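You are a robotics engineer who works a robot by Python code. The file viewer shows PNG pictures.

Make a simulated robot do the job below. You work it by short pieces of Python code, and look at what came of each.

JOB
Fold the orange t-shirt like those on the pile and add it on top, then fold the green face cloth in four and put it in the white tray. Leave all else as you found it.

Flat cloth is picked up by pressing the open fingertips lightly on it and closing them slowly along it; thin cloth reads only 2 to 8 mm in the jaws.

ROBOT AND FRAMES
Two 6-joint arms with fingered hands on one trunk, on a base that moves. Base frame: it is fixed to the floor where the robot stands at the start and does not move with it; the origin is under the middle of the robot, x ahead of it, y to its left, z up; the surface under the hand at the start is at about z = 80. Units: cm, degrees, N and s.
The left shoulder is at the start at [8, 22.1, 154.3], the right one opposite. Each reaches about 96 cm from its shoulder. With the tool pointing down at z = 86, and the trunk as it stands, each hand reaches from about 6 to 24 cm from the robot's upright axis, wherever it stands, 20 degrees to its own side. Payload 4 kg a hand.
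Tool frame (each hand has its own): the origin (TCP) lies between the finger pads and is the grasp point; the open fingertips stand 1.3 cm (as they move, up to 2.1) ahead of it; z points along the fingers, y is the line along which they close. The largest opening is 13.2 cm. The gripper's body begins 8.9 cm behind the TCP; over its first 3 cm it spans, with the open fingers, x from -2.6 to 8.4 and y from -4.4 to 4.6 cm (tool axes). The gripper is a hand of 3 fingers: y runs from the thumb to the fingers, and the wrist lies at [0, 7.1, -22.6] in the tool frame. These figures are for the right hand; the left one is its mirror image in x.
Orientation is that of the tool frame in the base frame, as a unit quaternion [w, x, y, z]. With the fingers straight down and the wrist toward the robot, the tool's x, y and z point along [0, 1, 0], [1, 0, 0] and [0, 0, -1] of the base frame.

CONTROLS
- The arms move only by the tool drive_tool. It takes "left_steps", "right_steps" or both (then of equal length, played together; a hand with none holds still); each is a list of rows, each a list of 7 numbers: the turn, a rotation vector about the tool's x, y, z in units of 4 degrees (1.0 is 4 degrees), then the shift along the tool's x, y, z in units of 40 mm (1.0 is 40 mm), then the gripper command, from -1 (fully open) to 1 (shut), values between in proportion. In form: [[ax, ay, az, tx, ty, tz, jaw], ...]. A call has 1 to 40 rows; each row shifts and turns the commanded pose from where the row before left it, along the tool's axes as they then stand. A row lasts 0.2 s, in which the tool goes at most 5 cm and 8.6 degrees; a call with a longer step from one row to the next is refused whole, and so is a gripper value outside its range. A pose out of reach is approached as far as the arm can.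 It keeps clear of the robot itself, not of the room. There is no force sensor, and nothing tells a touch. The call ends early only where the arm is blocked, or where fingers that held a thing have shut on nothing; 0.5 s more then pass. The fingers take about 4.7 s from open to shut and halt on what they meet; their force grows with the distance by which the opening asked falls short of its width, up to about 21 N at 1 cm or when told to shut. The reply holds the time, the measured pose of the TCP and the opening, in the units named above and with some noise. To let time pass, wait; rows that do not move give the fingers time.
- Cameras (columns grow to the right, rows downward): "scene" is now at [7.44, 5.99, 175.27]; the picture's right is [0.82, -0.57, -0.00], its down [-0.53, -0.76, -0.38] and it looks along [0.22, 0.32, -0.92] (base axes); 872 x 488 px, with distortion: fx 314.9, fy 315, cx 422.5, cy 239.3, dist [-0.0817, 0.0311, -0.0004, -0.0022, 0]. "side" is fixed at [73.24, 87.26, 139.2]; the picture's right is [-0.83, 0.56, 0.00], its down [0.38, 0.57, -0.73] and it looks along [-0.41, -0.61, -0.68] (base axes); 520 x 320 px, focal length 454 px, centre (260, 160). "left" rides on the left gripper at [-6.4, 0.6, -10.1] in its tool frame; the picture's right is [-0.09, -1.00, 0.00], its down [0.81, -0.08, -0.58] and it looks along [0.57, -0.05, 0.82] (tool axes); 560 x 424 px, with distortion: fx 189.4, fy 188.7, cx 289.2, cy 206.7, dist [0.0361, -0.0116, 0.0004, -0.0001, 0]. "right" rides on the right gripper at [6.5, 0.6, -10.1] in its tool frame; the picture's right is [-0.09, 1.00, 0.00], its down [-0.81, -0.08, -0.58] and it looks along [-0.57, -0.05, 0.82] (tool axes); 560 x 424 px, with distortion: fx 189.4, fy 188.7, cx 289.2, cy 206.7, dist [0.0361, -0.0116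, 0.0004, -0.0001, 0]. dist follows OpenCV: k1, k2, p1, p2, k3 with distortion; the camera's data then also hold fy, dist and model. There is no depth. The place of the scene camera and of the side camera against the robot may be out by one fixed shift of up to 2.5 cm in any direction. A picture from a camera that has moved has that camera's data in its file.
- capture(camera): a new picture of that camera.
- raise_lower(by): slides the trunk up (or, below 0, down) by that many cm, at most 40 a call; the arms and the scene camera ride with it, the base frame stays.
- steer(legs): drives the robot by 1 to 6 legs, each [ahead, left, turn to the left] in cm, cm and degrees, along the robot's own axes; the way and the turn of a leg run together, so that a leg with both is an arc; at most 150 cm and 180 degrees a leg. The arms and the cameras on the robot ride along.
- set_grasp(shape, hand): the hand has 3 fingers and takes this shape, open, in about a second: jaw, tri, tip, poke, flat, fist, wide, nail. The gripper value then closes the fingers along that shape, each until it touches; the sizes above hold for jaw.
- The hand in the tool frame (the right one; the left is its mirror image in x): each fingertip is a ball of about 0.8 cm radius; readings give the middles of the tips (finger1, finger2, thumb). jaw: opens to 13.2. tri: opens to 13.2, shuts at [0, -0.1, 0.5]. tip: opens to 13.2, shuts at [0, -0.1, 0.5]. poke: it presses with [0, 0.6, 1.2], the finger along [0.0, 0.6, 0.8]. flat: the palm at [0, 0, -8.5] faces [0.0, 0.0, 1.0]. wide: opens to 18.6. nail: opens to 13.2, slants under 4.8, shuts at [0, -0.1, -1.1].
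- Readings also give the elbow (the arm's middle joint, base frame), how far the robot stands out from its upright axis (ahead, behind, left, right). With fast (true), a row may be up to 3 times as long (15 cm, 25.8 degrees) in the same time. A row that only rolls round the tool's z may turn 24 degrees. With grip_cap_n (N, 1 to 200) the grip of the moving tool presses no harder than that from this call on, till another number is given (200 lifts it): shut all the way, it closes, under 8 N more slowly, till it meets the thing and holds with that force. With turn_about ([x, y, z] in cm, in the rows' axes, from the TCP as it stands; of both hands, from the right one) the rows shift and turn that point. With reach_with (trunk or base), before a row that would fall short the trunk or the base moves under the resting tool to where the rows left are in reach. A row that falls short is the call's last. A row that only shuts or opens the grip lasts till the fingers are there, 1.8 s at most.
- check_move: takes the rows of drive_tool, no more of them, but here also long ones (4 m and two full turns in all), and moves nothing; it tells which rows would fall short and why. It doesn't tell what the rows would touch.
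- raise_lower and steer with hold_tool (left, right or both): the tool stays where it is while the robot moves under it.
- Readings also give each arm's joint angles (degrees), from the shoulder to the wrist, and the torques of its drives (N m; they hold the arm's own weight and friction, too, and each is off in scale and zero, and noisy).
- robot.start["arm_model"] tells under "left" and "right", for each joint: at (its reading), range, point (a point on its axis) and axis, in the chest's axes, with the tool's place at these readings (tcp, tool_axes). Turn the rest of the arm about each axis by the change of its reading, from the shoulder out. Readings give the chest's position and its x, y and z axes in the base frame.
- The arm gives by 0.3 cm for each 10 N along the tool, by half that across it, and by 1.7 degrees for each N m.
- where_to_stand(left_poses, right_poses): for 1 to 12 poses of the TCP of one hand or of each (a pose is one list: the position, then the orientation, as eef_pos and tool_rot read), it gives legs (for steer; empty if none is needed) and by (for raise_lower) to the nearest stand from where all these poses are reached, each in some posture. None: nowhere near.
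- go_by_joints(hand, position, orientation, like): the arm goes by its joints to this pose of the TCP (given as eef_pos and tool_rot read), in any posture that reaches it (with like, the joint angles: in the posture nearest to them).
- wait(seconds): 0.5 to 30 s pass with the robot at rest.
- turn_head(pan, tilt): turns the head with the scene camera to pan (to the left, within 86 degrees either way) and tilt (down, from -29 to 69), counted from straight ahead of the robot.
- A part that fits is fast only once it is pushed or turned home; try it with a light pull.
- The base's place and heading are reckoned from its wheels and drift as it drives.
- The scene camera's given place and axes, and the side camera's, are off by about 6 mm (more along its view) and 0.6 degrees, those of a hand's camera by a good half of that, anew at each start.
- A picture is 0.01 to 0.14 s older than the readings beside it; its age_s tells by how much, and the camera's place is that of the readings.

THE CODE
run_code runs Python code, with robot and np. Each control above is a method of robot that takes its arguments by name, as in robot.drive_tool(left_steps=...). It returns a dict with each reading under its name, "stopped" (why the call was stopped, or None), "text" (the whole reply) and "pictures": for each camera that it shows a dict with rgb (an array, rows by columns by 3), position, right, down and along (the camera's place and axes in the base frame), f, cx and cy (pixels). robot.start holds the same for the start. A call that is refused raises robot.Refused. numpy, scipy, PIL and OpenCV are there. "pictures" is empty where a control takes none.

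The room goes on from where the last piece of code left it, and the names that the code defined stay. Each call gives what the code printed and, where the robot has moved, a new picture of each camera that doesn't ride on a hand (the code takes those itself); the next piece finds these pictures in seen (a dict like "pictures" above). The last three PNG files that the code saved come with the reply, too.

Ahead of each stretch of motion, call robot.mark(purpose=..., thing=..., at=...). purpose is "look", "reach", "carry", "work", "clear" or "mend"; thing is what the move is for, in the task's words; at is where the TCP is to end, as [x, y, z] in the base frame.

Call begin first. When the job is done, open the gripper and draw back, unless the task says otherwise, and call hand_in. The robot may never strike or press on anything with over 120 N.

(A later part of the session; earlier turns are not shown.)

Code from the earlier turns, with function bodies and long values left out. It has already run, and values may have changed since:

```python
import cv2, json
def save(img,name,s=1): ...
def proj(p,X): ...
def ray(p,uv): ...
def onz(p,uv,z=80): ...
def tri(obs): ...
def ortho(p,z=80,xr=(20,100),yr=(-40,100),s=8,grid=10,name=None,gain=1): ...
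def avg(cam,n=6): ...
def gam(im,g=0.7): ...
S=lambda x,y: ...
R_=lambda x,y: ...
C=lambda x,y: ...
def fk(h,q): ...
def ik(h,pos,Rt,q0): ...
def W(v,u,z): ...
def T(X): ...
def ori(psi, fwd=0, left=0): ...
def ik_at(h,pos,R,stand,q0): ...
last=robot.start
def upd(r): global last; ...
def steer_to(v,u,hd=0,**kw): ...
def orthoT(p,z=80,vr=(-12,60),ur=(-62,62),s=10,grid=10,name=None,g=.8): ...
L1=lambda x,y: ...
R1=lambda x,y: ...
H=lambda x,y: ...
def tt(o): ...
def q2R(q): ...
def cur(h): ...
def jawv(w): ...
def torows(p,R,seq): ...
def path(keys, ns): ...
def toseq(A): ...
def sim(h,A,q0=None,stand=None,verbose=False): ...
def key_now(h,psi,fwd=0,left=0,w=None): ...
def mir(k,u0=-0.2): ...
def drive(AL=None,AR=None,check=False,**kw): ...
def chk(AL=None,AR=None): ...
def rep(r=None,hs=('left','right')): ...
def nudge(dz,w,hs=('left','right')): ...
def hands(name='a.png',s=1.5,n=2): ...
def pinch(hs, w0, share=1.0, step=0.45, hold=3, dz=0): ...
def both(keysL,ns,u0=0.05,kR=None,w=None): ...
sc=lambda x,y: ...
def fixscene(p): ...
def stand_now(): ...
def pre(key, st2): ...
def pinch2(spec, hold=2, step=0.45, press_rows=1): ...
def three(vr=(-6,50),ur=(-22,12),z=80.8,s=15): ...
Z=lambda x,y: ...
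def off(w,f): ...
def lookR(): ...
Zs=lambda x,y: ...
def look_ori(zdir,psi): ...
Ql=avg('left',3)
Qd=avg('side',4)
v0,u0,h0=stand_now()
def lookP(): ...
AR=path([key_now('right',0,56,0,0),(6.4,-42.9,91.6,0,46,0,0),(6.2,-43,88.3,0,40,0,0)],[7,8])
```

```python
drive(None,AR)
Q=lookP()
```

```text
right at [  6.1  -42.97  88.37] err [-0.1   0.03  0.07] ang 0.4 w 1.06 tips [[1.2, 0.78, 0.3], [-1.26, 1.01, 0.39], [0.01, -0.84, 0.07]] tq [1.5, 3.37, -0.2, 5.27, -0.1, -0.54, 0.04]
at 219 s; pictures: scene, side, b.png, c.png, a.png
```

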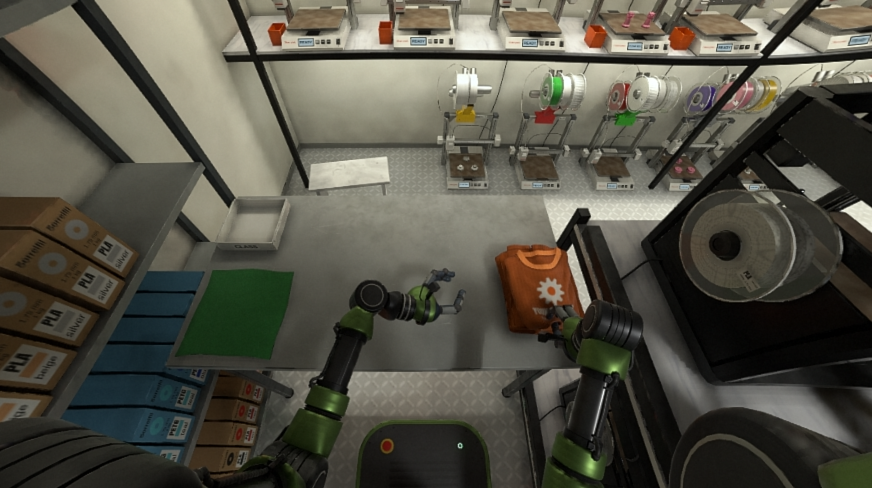

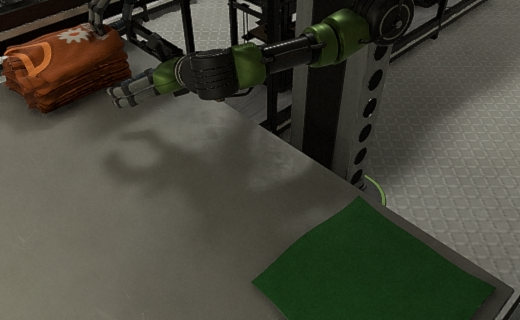

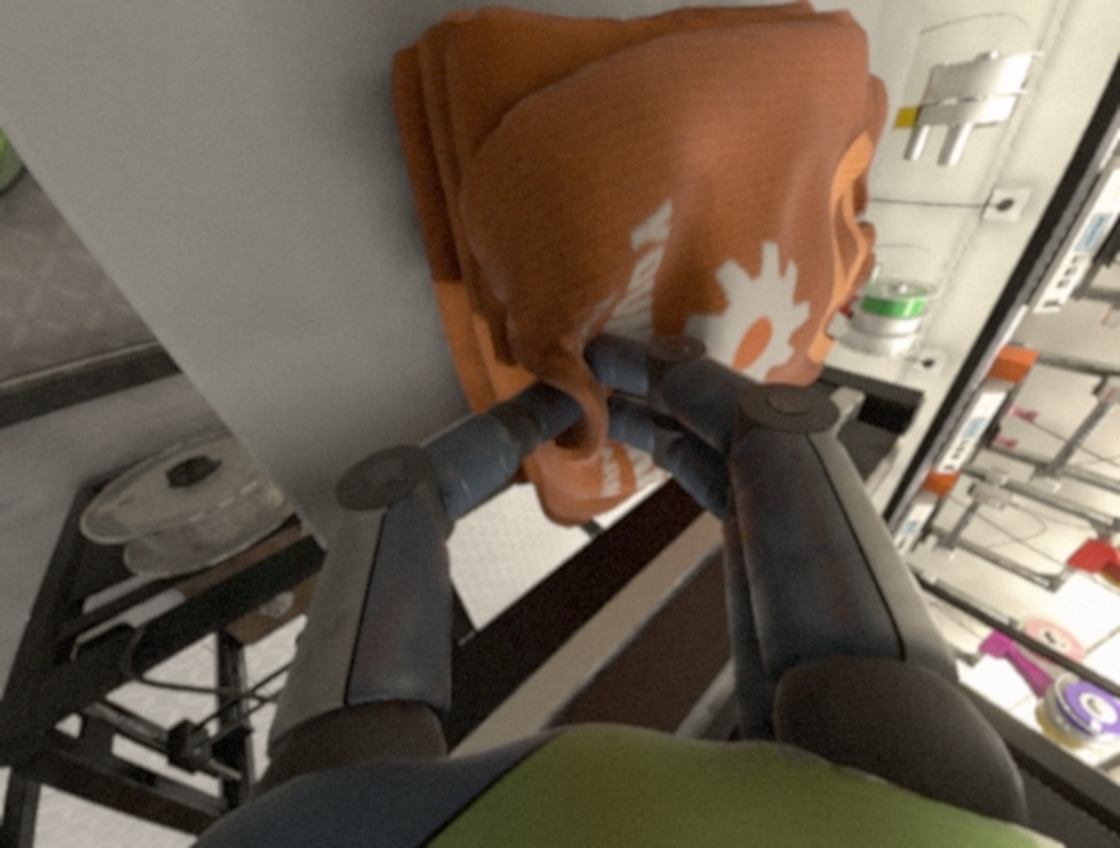

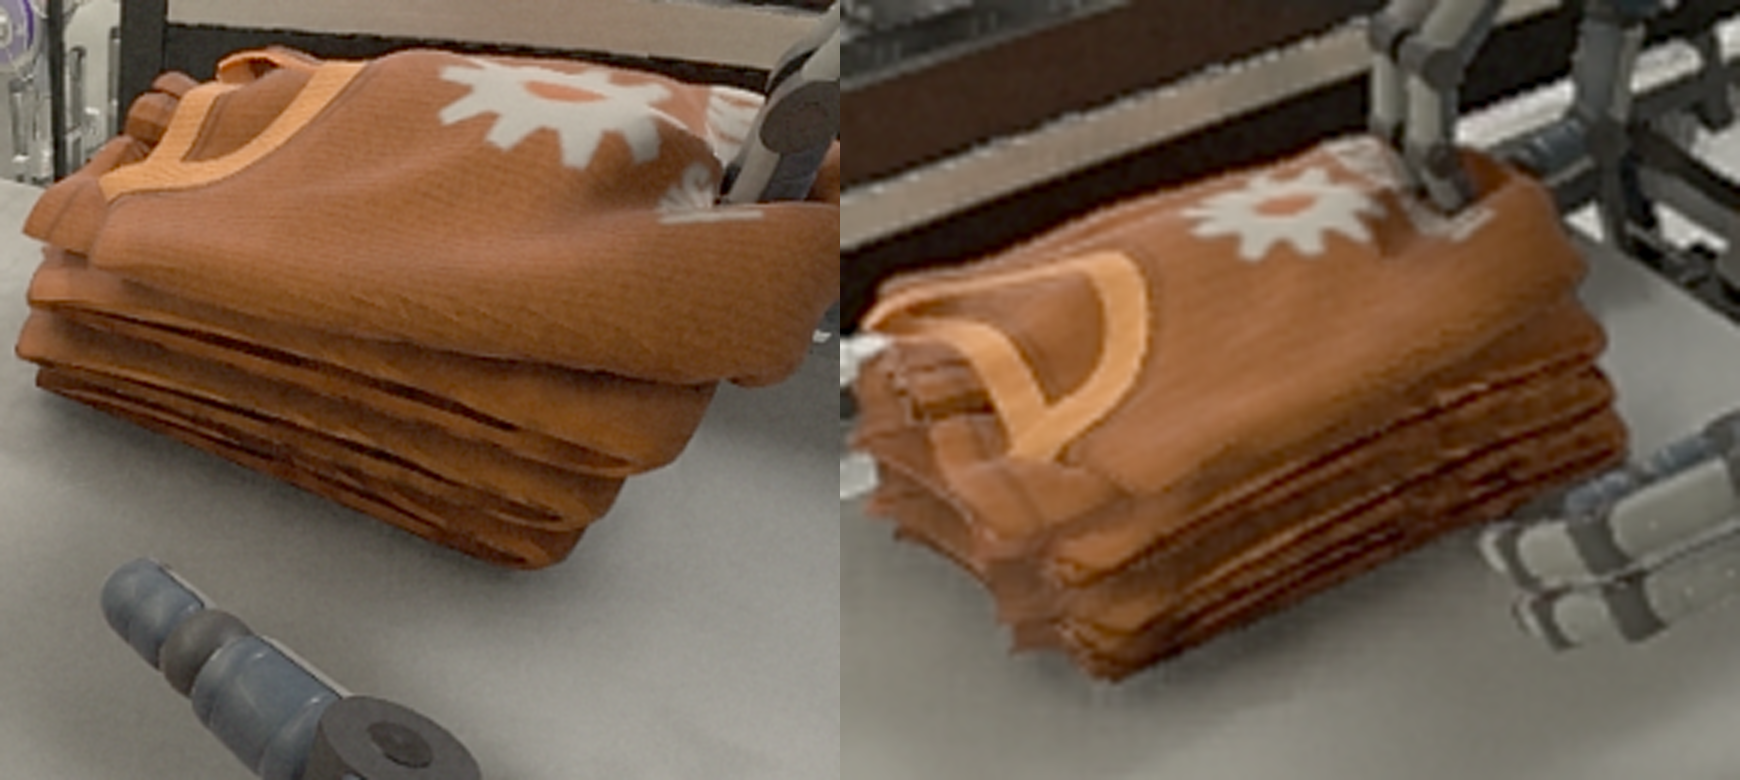

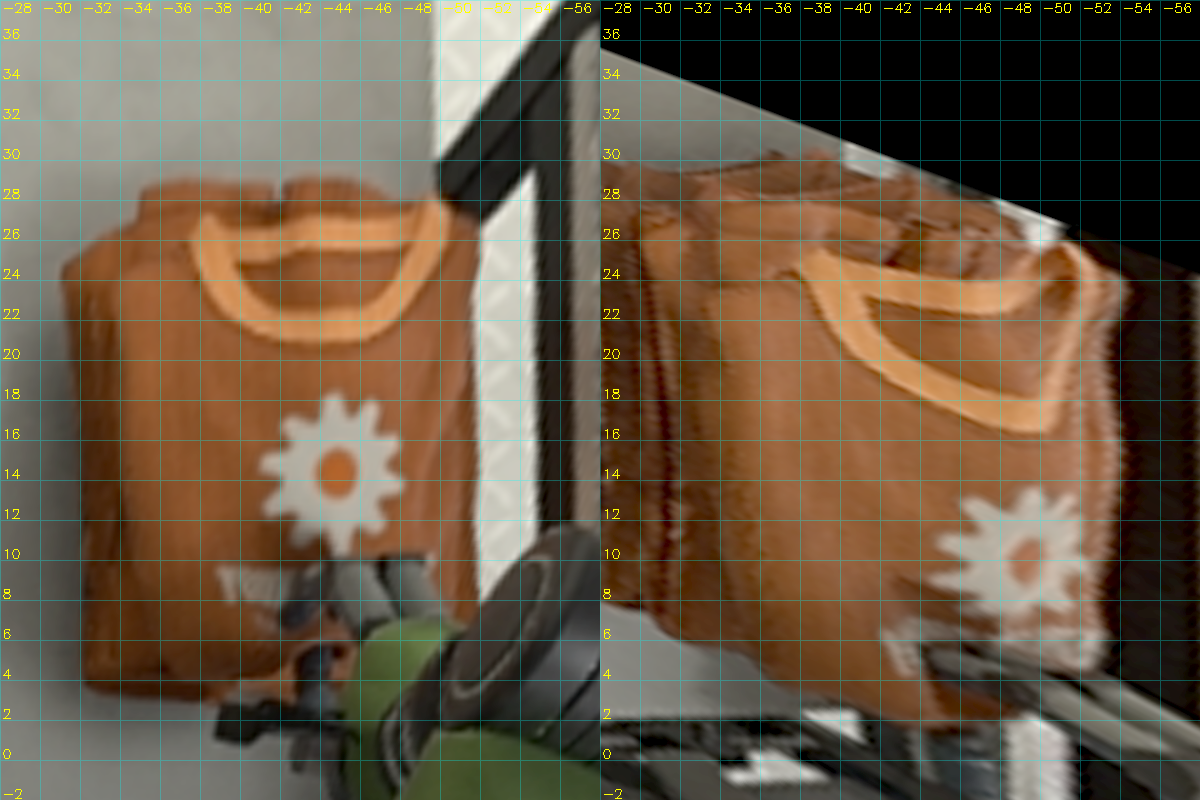

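```python
robot.mark(purpose='clear',thing='orange t-shirt',at=W(6,-38,97).tolist())
AR=path([key_now('right',0,40,0,0),(5.4,-43,88.9,0,40,0,3),(3.8,-43,89.6,0,42,0,5),(4.5,-42,93,-10,48,0,5),(8,-38,97,-35,42,0,5)],[5,4,3,5])
sim('right',AR); chk(None,AR)
```

```text
right max err 2.17 max step 10.0 qmin [  18.  -24.    0.  130.   -0. -115.  -24.] qmax [  26.  -18.    0.  140.   25. -108.   22.]
right n 17 max turn 6.4 max shift 1.5
right hand would fall short: row 11, 15, 16, 17 (row 11: the arm would meet the robot's body; short by 1.3 cm and 4.0 degrees; the last pose is in reach with the trunk moved by 5.0 cm; with reach_with the robot looks for a place from which the rows are in reach)
at 219 s; pictures: scene, side
```

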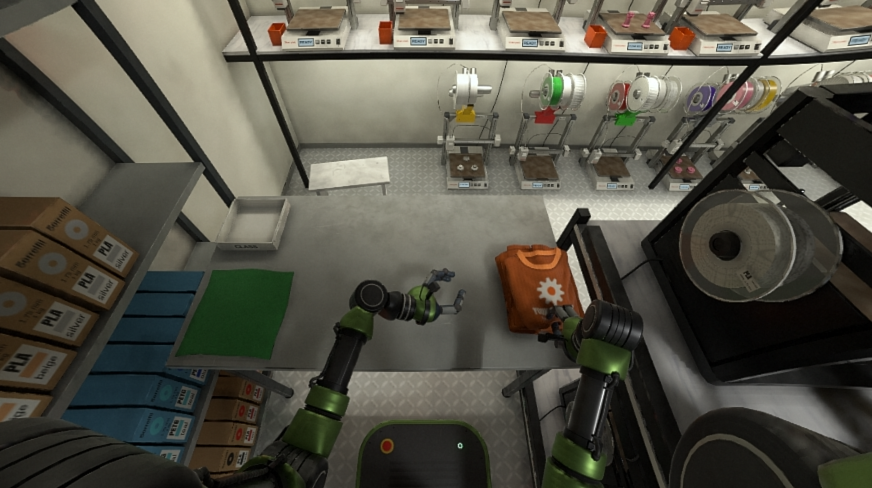

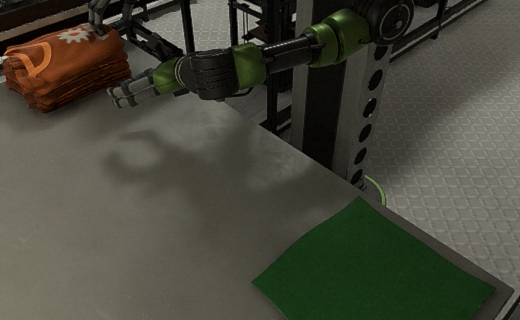

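```python
rep()
lookP()
```

```text
l [ 15.84 -19.14  88.07] w 3.3 tipz [0.64 0.53 0.41] tipy [ 2.53  2.5  -2.57] tq [ 0.94  7.79  0.63  6.45  0.92  0.12 -0.16]
r [  6.1  -42.97  88.37] w 1.06 tipz [0.3  0.39 0.07] tipy [ 0.78  1.01 -0.84] tq [ 1.5   3.37 -0.2   5.27 -0.1  -0.54  0.04]
at 219 s; pictures: b.png, c.png, a.png
```

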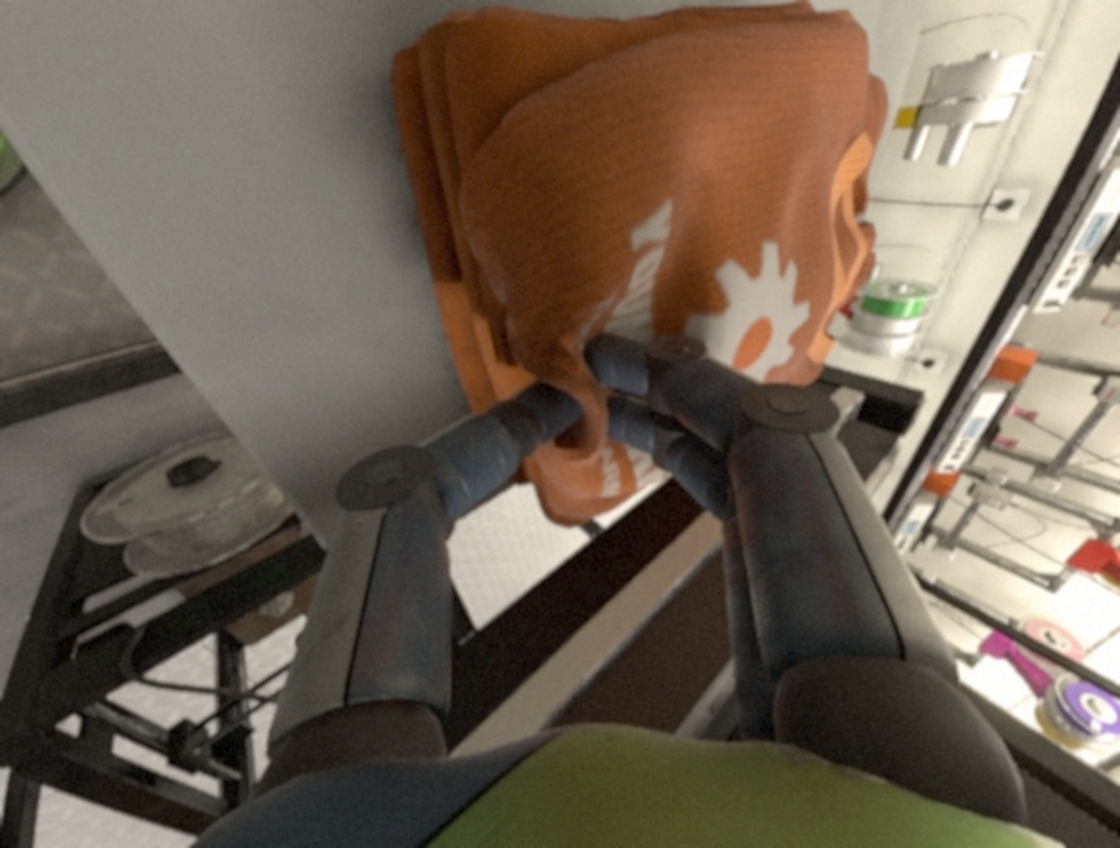

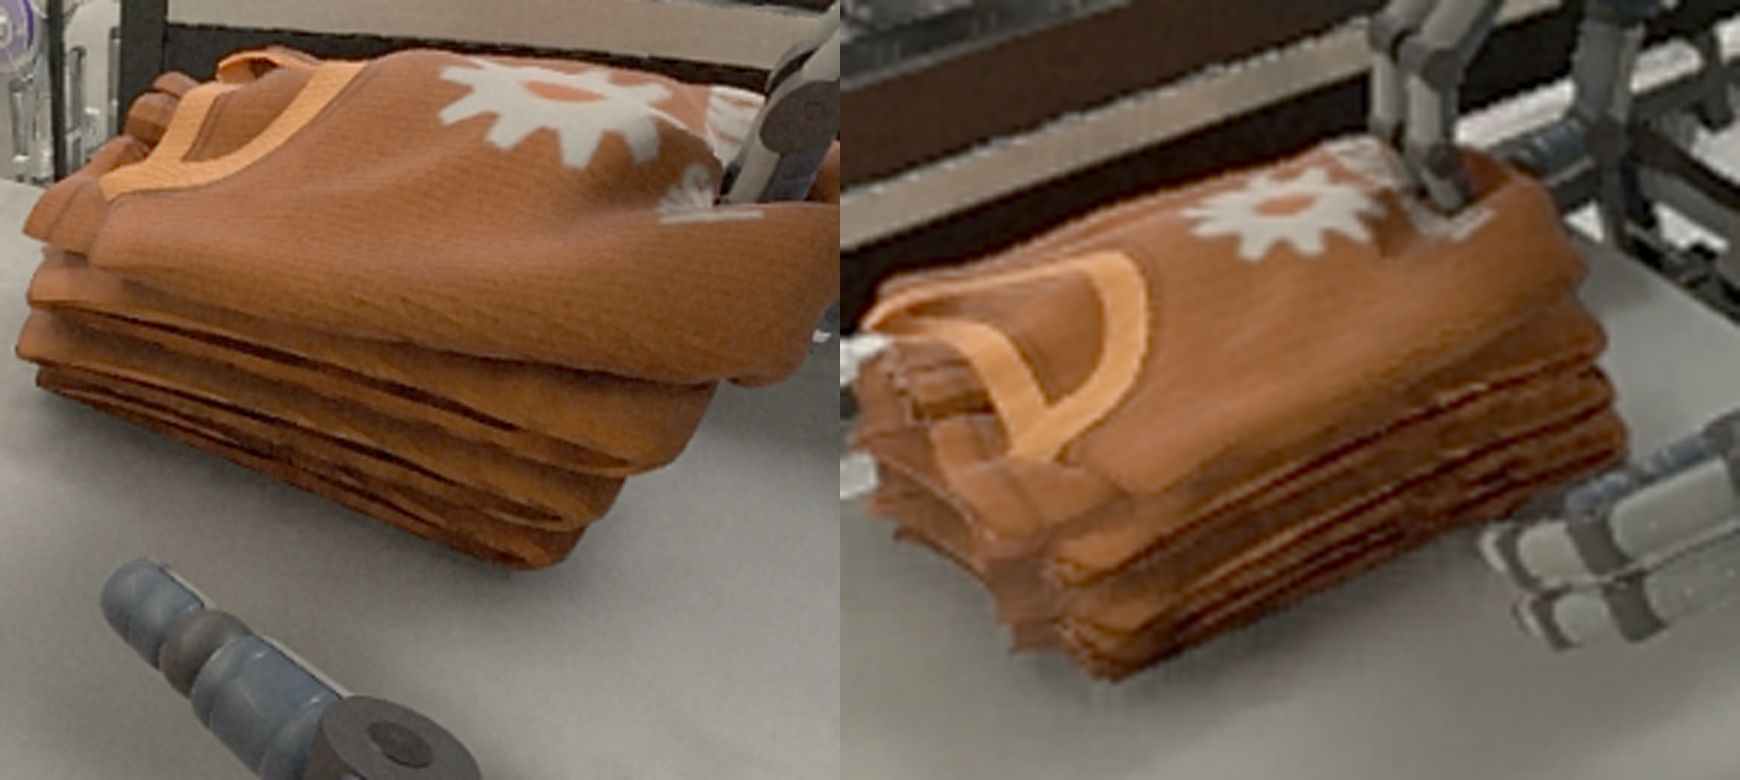

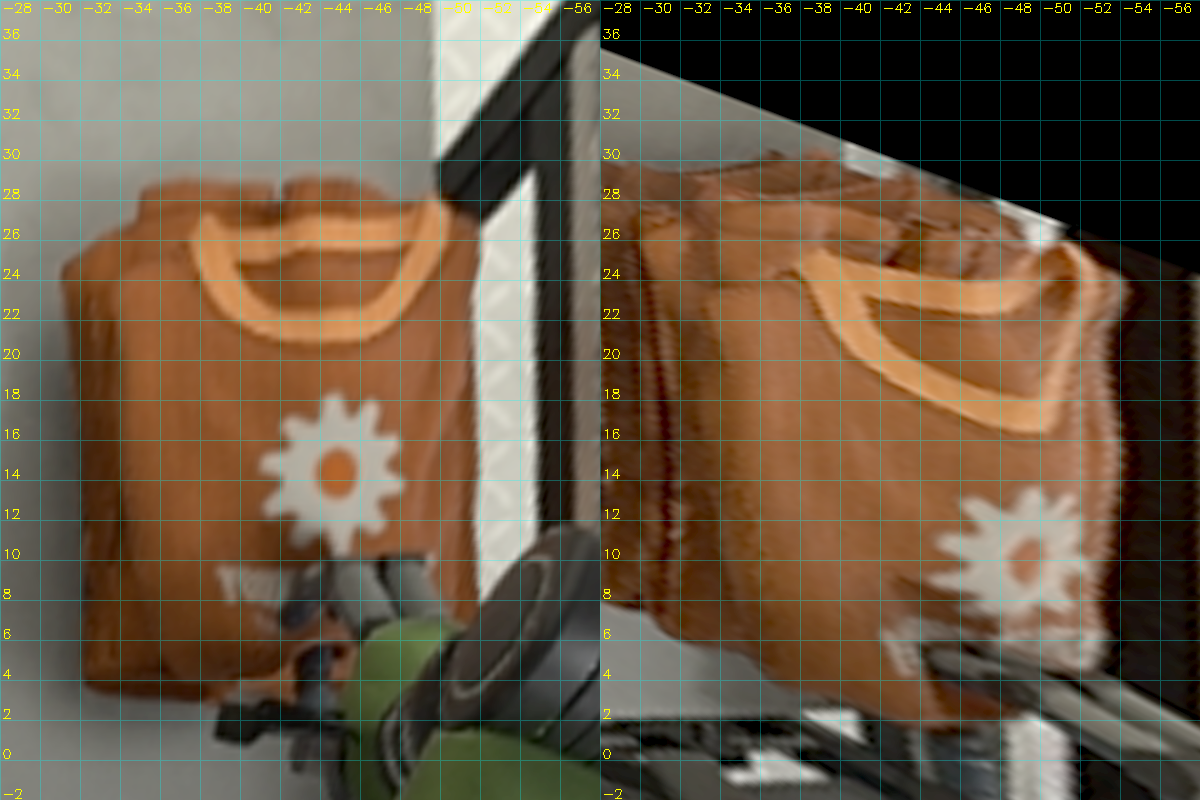

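```python
AR=path([key_now('right',0,40,0,0),(5.4,-43,88.9,0,40,0,3),(3.8,-43,89.8,0,42,0,5)],[5,4])
chk(None,AR)
o=sim('right',AR,verbose=True)
print(last['chest position'],stand_now())
```

```text
right n 9 max turn 0.7 max shift 0.6
every row is in reach
[  6.1 -43.   88.4   0.   40.    0.    0.6] [  21.  -19.    0.  129.   -0. -111.  -21.] 0.0 elb [-34. -31. 102.] wr [ -3. -43. 110.]
[  6.  -43.   88.5   0.   40.    0.    1.3] [  21.  -19.    0.  130.   -0. -111.  -21.] 0.0 elb [-34. -31. 102.] wr [ -3. -43. 110.]
[  5.8 -43.   88.6   0.   40.    0.    1.9] [  22.  -19.    0.  130.   -0. -111.  -22.] 0.0 elb [-34. -31. 102.] wr [ -3. -43. 110.]
[  5.6 -43.   88.8   0.   40.    0.    2.4] [  22.  -19.    0.  130.   -0. -111.  -22.] 0.0 elb [-34. -31. 102.] wr [ -3. -43. 111.]
[  5.4 -43.   88.9   0.   40.    0.    3. ] [  22.  -19.    0.  131.   -0. -112.  -22.] 0.0 elb [-34. -31. 102.] wr [ -4. -43. 111.]
[  5.1 -43.   89.1   0.   40.2   0.    3.5] [  22.  -20.    0.  131.   -0. -112.  -22.] 0.0 elb [-35. -30. 102.] wr [ -4. -43. 111.]
[  4.8 -43.   89.3   0.   40.6   0.    4. ] [  23.  -21.    0.  132.    0. -111.  -23.] 0.0 elb [-35. -30. 102.] wr [ -5. -43. 111.]
[  4.3 -43.   89.5   0.   41.3   0.    4.5] [  23.  -22.    0.  133.    0. -110.  -23.] 0.0 elb [-36. -30. 102.] wr [ -5. -43. 111.]
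[  3.8 -43.   89.8   0.   42.    0.    5. ] [  24.  -23.    0.  134.    1. -110.  -24.] 0.0 elb [-36. -29. 102.] wr [ -6. -43. 111.]
right max err 0.0 max step 1.1 qmin [  21.  -23.    0.  129.   -0. -112.  -24.] qmax [  24.  -19.    0.  134.    1. -110.  -21.]
[5.15, 9.08, 138.33] (np.float64(-34.29368213133008), np.float64(-11.831021336946876), np.float64(0.10000000000000142))
at 219 s; pictures: scene, side
```

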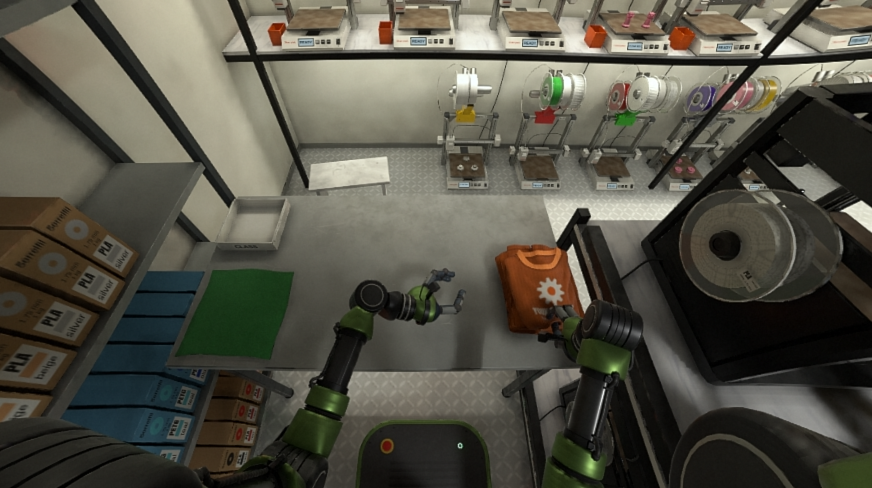

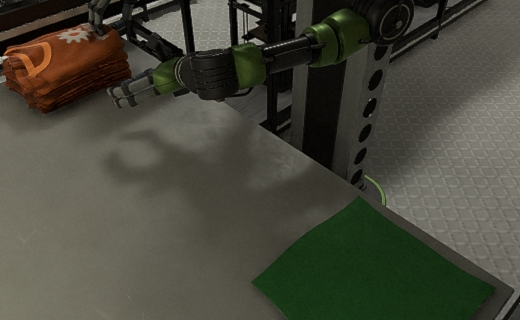

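```python
robot.mark(purpose='clear',thing='orange t-shirt',at=W(3.8,-43,89.8).tolist())
r=drive(None,AR)
Q=lookP()
```

```text
right at [  3.8  -43.08  89.67] err [-0.   -0.08 -0.13] ang 0.5 w 4.96 tips [[1.24, 3.19, 0.56], [-1.26, 3.19, 0.5], [-0.01, -3.41, 0.42]] tq [1.28, 3.17, -0.15, 6.01, 0.0, -0.2, 0.02]
at 222 s; pictures: scene, side, b.png, c.png, a.png
```

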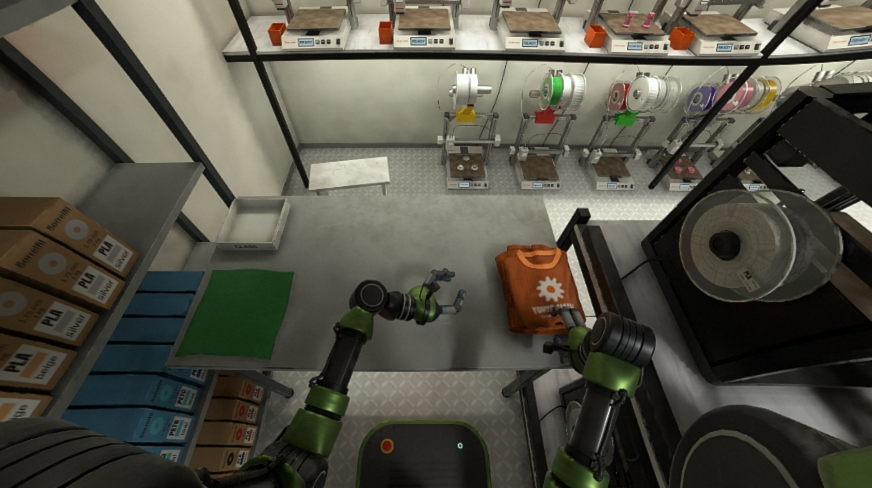

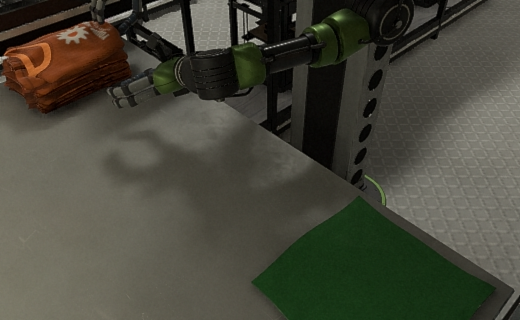

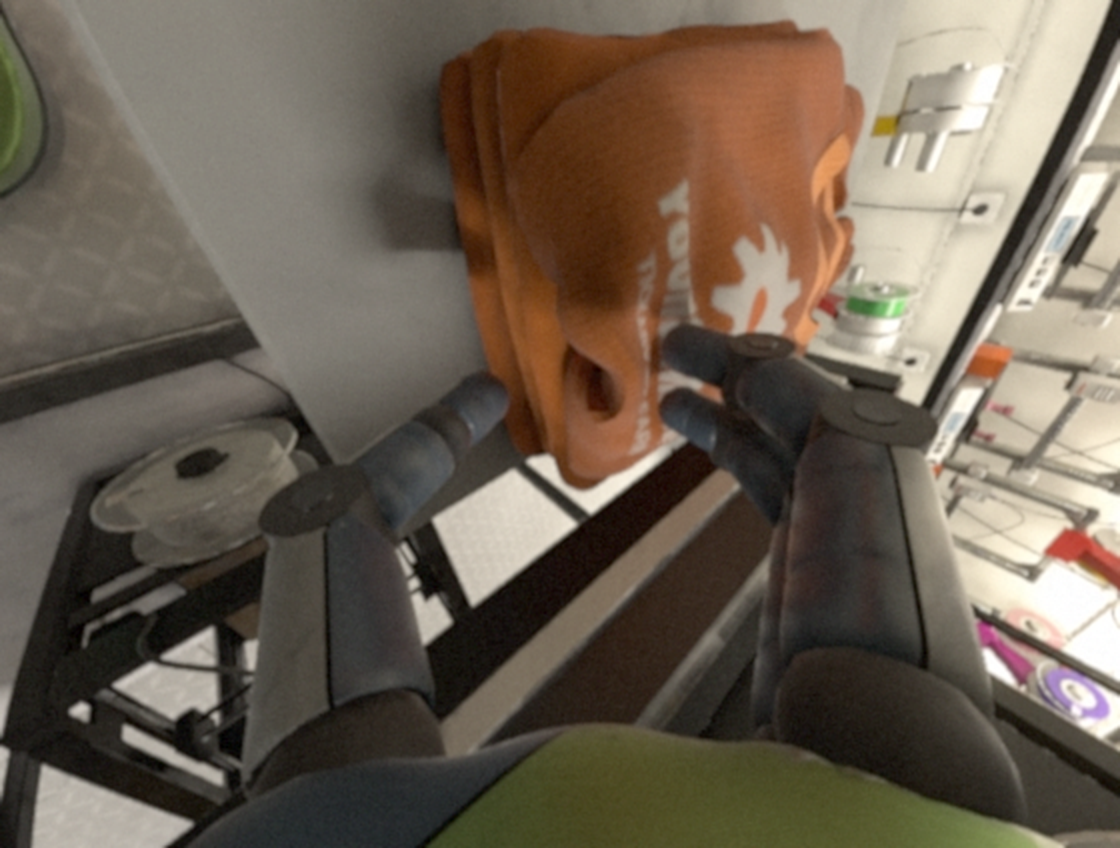

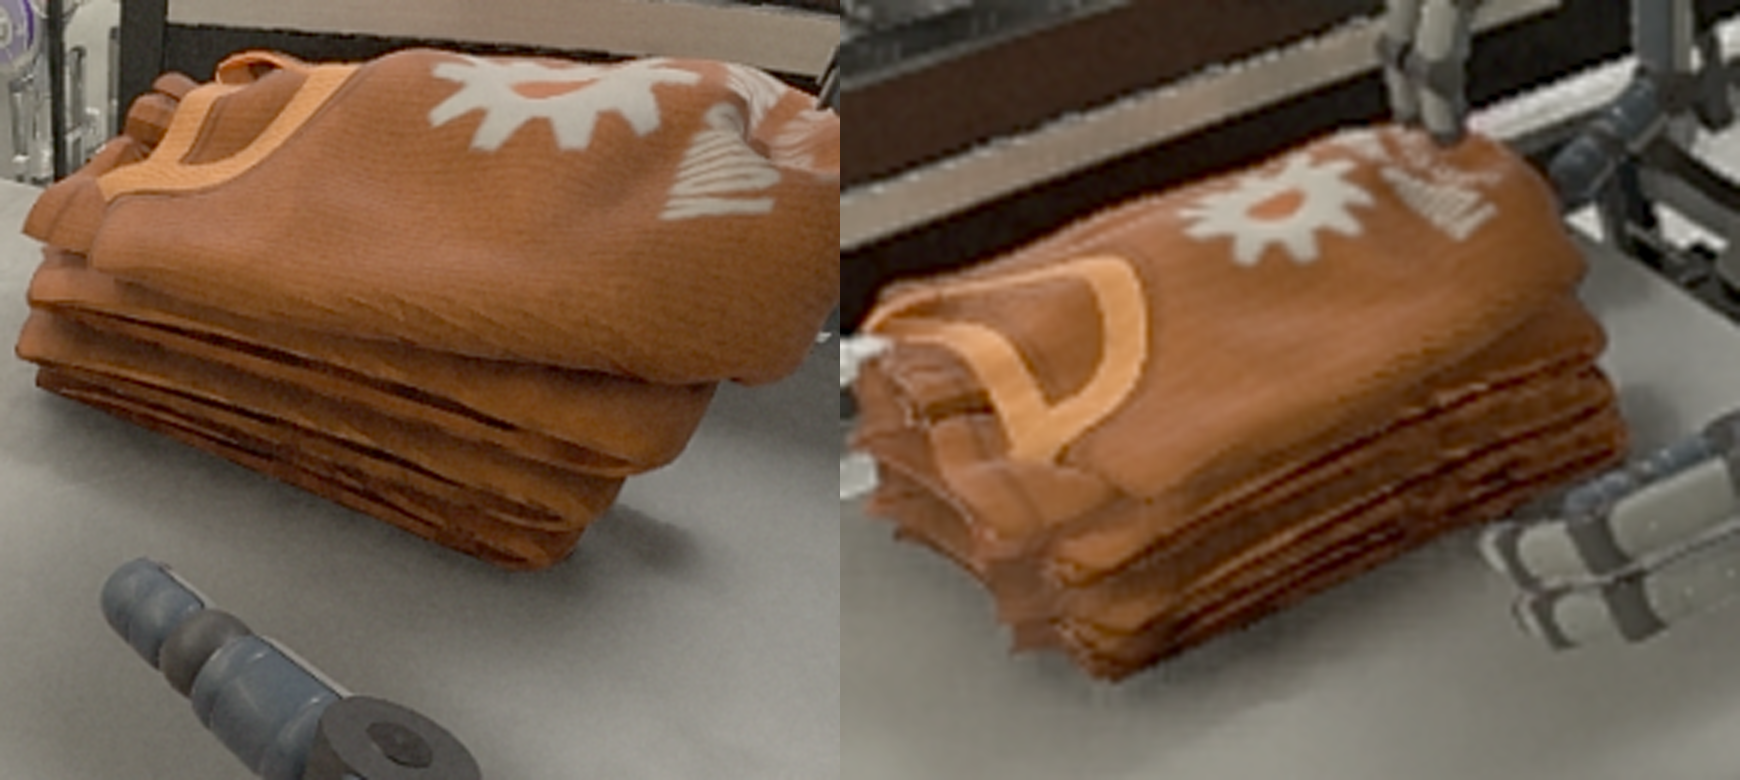

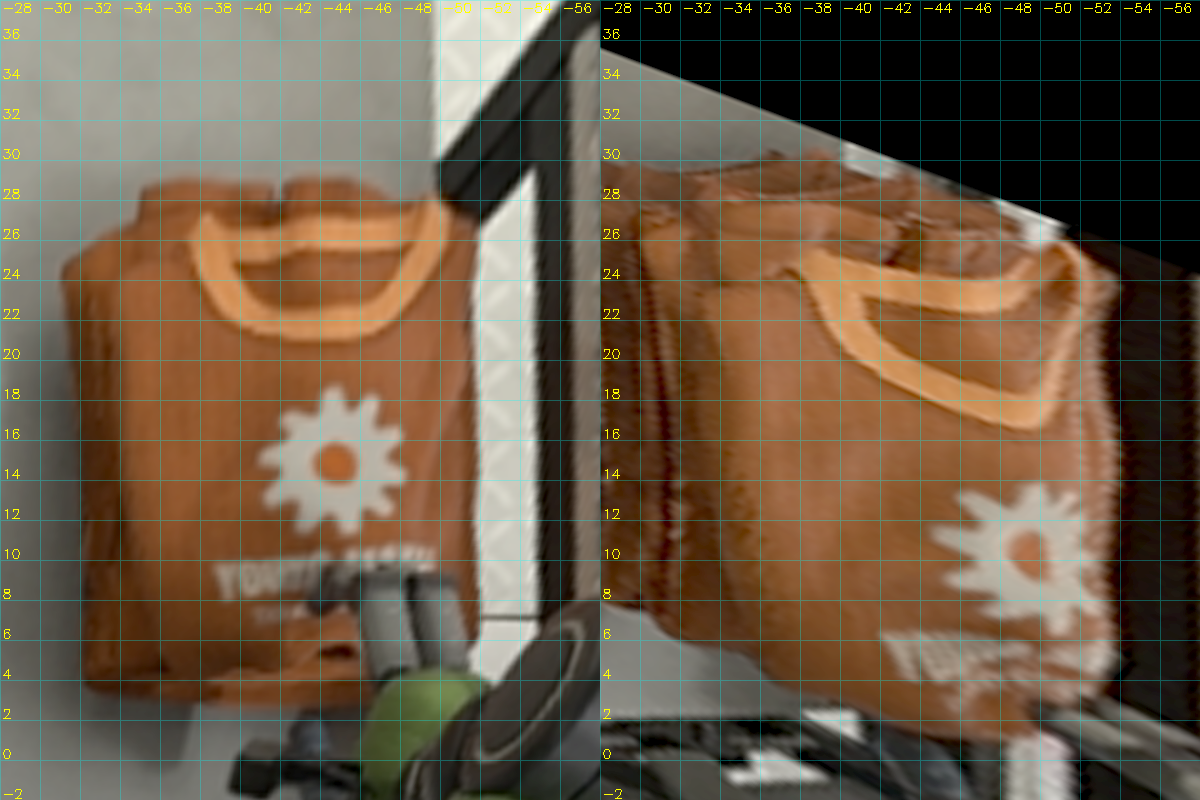

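```python
S=fixscene(Q['scene'])
Lc=lambda x,y:(280+(x+.5)/3-.5,(y+.5)/3-.5)
Rc_=lambda x,y:((x+.5)/2-.5,(y+.5)/2-.5)
for n,l,r_ in [('gear',Lc(540,88),Rc_(762,310)),('Ytop',Lc(665,215),Rc_(686,182)),('Ybot',Lc(772,208),Rc_(660,203)),('shoulderL',Lc(97,245),Rc_(835,40)),('collarL',Lc(100,187),Rc_(845,140))]:
    print(n); print(tt([(Q['left'],l),(Q['right'],r_)]))
save(cv2.resize(gam(Q['right']['rgb'][0:260,200:450],.6),None,fx=4.5,fy=4.5,interpolation=cv2.INTER_CUBIC),'a.png')
save(cv2.resize(gam(Q['scene']['rgb'][230:350,480:600],.7),None,fx=8,fy=8,interpolation=cv2.INTER_CUBIC),'b.png')
```

```text
gear
(array([ 13.86, -43.27,  90.29]), [0.02, 0.02])
Ytop
(array([  9.09, -37.94,  89.38]), [0.03, 0.03])
Ybot
(array([  7.21, -38.23,  89.84]), [0.02, 0.02])
shoulderL
(array([ 24.32, -33.8 ,  86.99]), [0.34, 0.34])
collarL
(array([ 27.14, -37.92,  87.31]), [0.09, 0.09])
at 222 s; pictures: a.png, b.png
```

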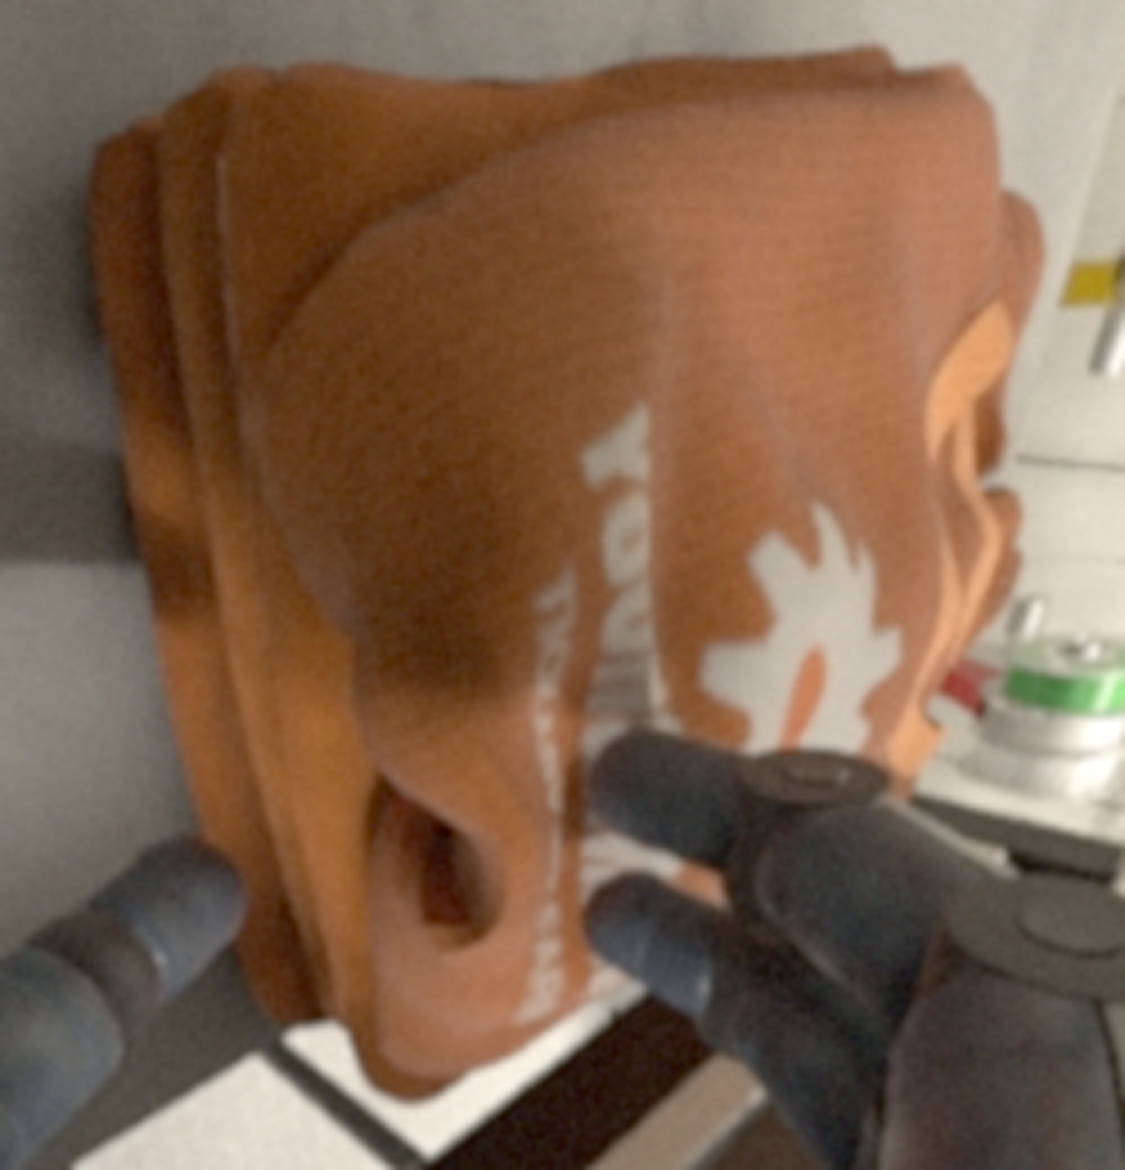

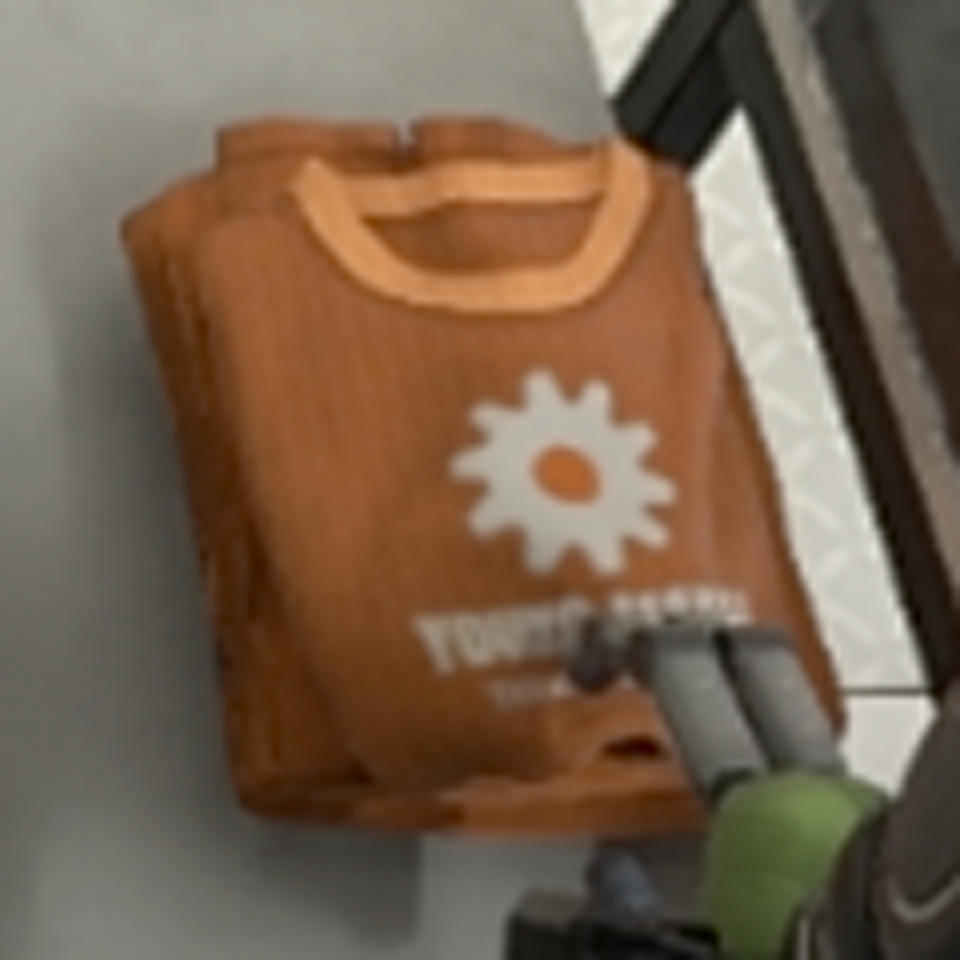

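```python
Ra=lambda x,y:(200+(x+.5)/4.5-.5,(y+.5)/4.5-.5)
Sb=lambda x,y:(480+(x+.5)/8-.5,230+(y+.5)/8-.5)
for n,uv in [('Lside',(540,150)),('Lside2',(365,235)),('Lcorner',(268,360)),('near1',(270,500)),('near2',(355,660)),('near3',(380,790)),('near4',(365,1000)),('Rcorner',(410,1095)),('Rside',(580,1005)),('dimple',(440,880)),('pileNL',(235,85)),('pileNR',(350,1030))]:
    print(n,[T(onz(Q['right'],Ra(*uv),z)).round(1).tolist() for z in (85.5,86.5,87.5,88.5)])
for n,uv in [('dimple',(630,748)),('Lc',(380,780)),('Rs',(848,720))]:
    print('S',n,[T(onz(S,Sb(*uv),z)).round(1).tolist() for z in (85.5,86.5,87.5,88.5)])
for n,uv in [('edge',(720,383)),('lobe',(770,386)),('lobe2',(810,365)),('lobe3',(838,315)),('mid',(450,343))]:
    print('L',n,[T(onz(Q['left'],Lc(*uv),z)).round(1).tolist() for z in (85.5,86.5,87.5,88.5)])
print(tt([(Q['right'],Ra(440,880)),(S,Sb(630,748))]))
save(np.hstack([orthoT(Q['right'],z=z,vr=(0,20),ur=(-56,-30),s=25,grid=2,g=.6) for z in (86,88.5)]),'a.png')
```

```text
Lside [[[11.3, -34.7, 85.5]], [[10.2, -34.8, 86.5]], [[9.0, -35.0, 87.5]], [[7.9, -35.2, 88.5]]]
Lside2 [[[7.6, -35.6, 85.5]], [[6.8, -35.7, 86.5]], [[5.9, -35.8, 87.5]], [[5.1, -35.9, 88.5]]]
Lcorner [[[5.6, -36.9, 85.5]], [[5.0, -36.9, 86.5]], [[4.3, -36.9, 87.5]], [[3.6, -36.9, 88.5]]]
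near1 [[[5.3, -38.6, 85.5]], [[4.7, -38.4, 86.5]], [[4.0, -38.3, 87.5]], [[3.4, -38.1, 88.5]]]
near2 [[[6.5, -41.3, 85.5]], [[5.8, -40.9, 86.5]], [[5.0, -40.6, 87.5]], [[4.3, -40.2, 88.5]]]
near3 [[[6.7, -43.9, 85.5]], [[6.0, -43.3, 86.5]], [[5.2, -42.7, 87.5]], [[4.4, -42.1, 88.5]]]
near4 [[[5.6, -48.5, 85.5]], [[5.0, -47.5, 86.5]], [[4.3, -46.6, 87.5]], [[3.6, -45.6, 88.5]]]
Rcorner [[[6.5, -52.1, 85.5]], [[5.8, -50.9, 86.5]], [[5.0, -49.6, 87.5]], [[4.3, -48.3, 88.5]]]
Rside [[[13.2, -53.3, 85.5]], [[11.9, -52.0, 86.5]], [[10.6, -50.6, 87.5]], [[9.3, -49.2, 88.5]]]
dimple [[[8.1, -46.6, 85.5]], [[7.2, -45.8, 86.5]], [[6.3, -45.0, 87.5]], [[5.5, -44.1, 88.5]]]
pileNL [[[5.8, -34.2, 85.5]], [[5.1, -34.4, 86.5]], [[4.4, -34.6, 87.5]], [[3.7, -34.8, 88.5]]]
pileNR [[[5.1, -49.1, 85.5]], [[4.5, -48.0, 86.5]], [[3.9, -47.0, 87.5]], [[3.2, -46.0, 88.5]]]
S dimple [[[5.9, -45.4, 85.5]], [[5.6, -45.0, 86.5]], [[5.2, -44.5, 87.5]], [[4.8, -44.1, 88.5]]]
S Lc [[[5.0, -37.2, 85.5]], [[4.7, -36.9, 86.5]], [[4.3, -36.5, 87.5]], [[3.9, -36.2, 88.5]]]
S Rs [[[6.8, -52.8, 85.5]], [[6.4, -52.3, 86.5]], [[6.0, -51.7, 87.5]], [[5.6, -51.2, 88.5]]]
L edge [[[5.2, -38.4, 85.5]], [[5.7, -36.4, 86.5]], [[6.1, -34.4, 87.5]], [[6.6, -32.4, 88.5]]]
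L lobe [[[4.1, -38.9, 85.5]], [[4.7, -36.9, 86.5]], [[5.2, -34.8, 87.5]], [[5.7, -32.8, 88.5]]]
L lobe2 [[[3.3, -40.7, 85.5]], [[3.9, -38.5, 86.5]], [[4.5, -36.3, 87.5]], [[5.2, -34.1, 88.5]]]
L lobe3 [[[2.9, -44.2, 85.5]], [[3.5, -41.7, 86.5]], [[4.2, -39.2, 87.5]], [[4.8, -36.7, 88.5]]]
L mid [[[12.1, -36.9, 85.5]], [[12.0, -35.0, 86.5]], [[11.9, -33.1, 87.5]], [[11.8, -31.2, 88.5]]]
(array([  4.58, -43.56,  89.41]), [0.16, 0.16])
at 222 s; pictures: a.png
```

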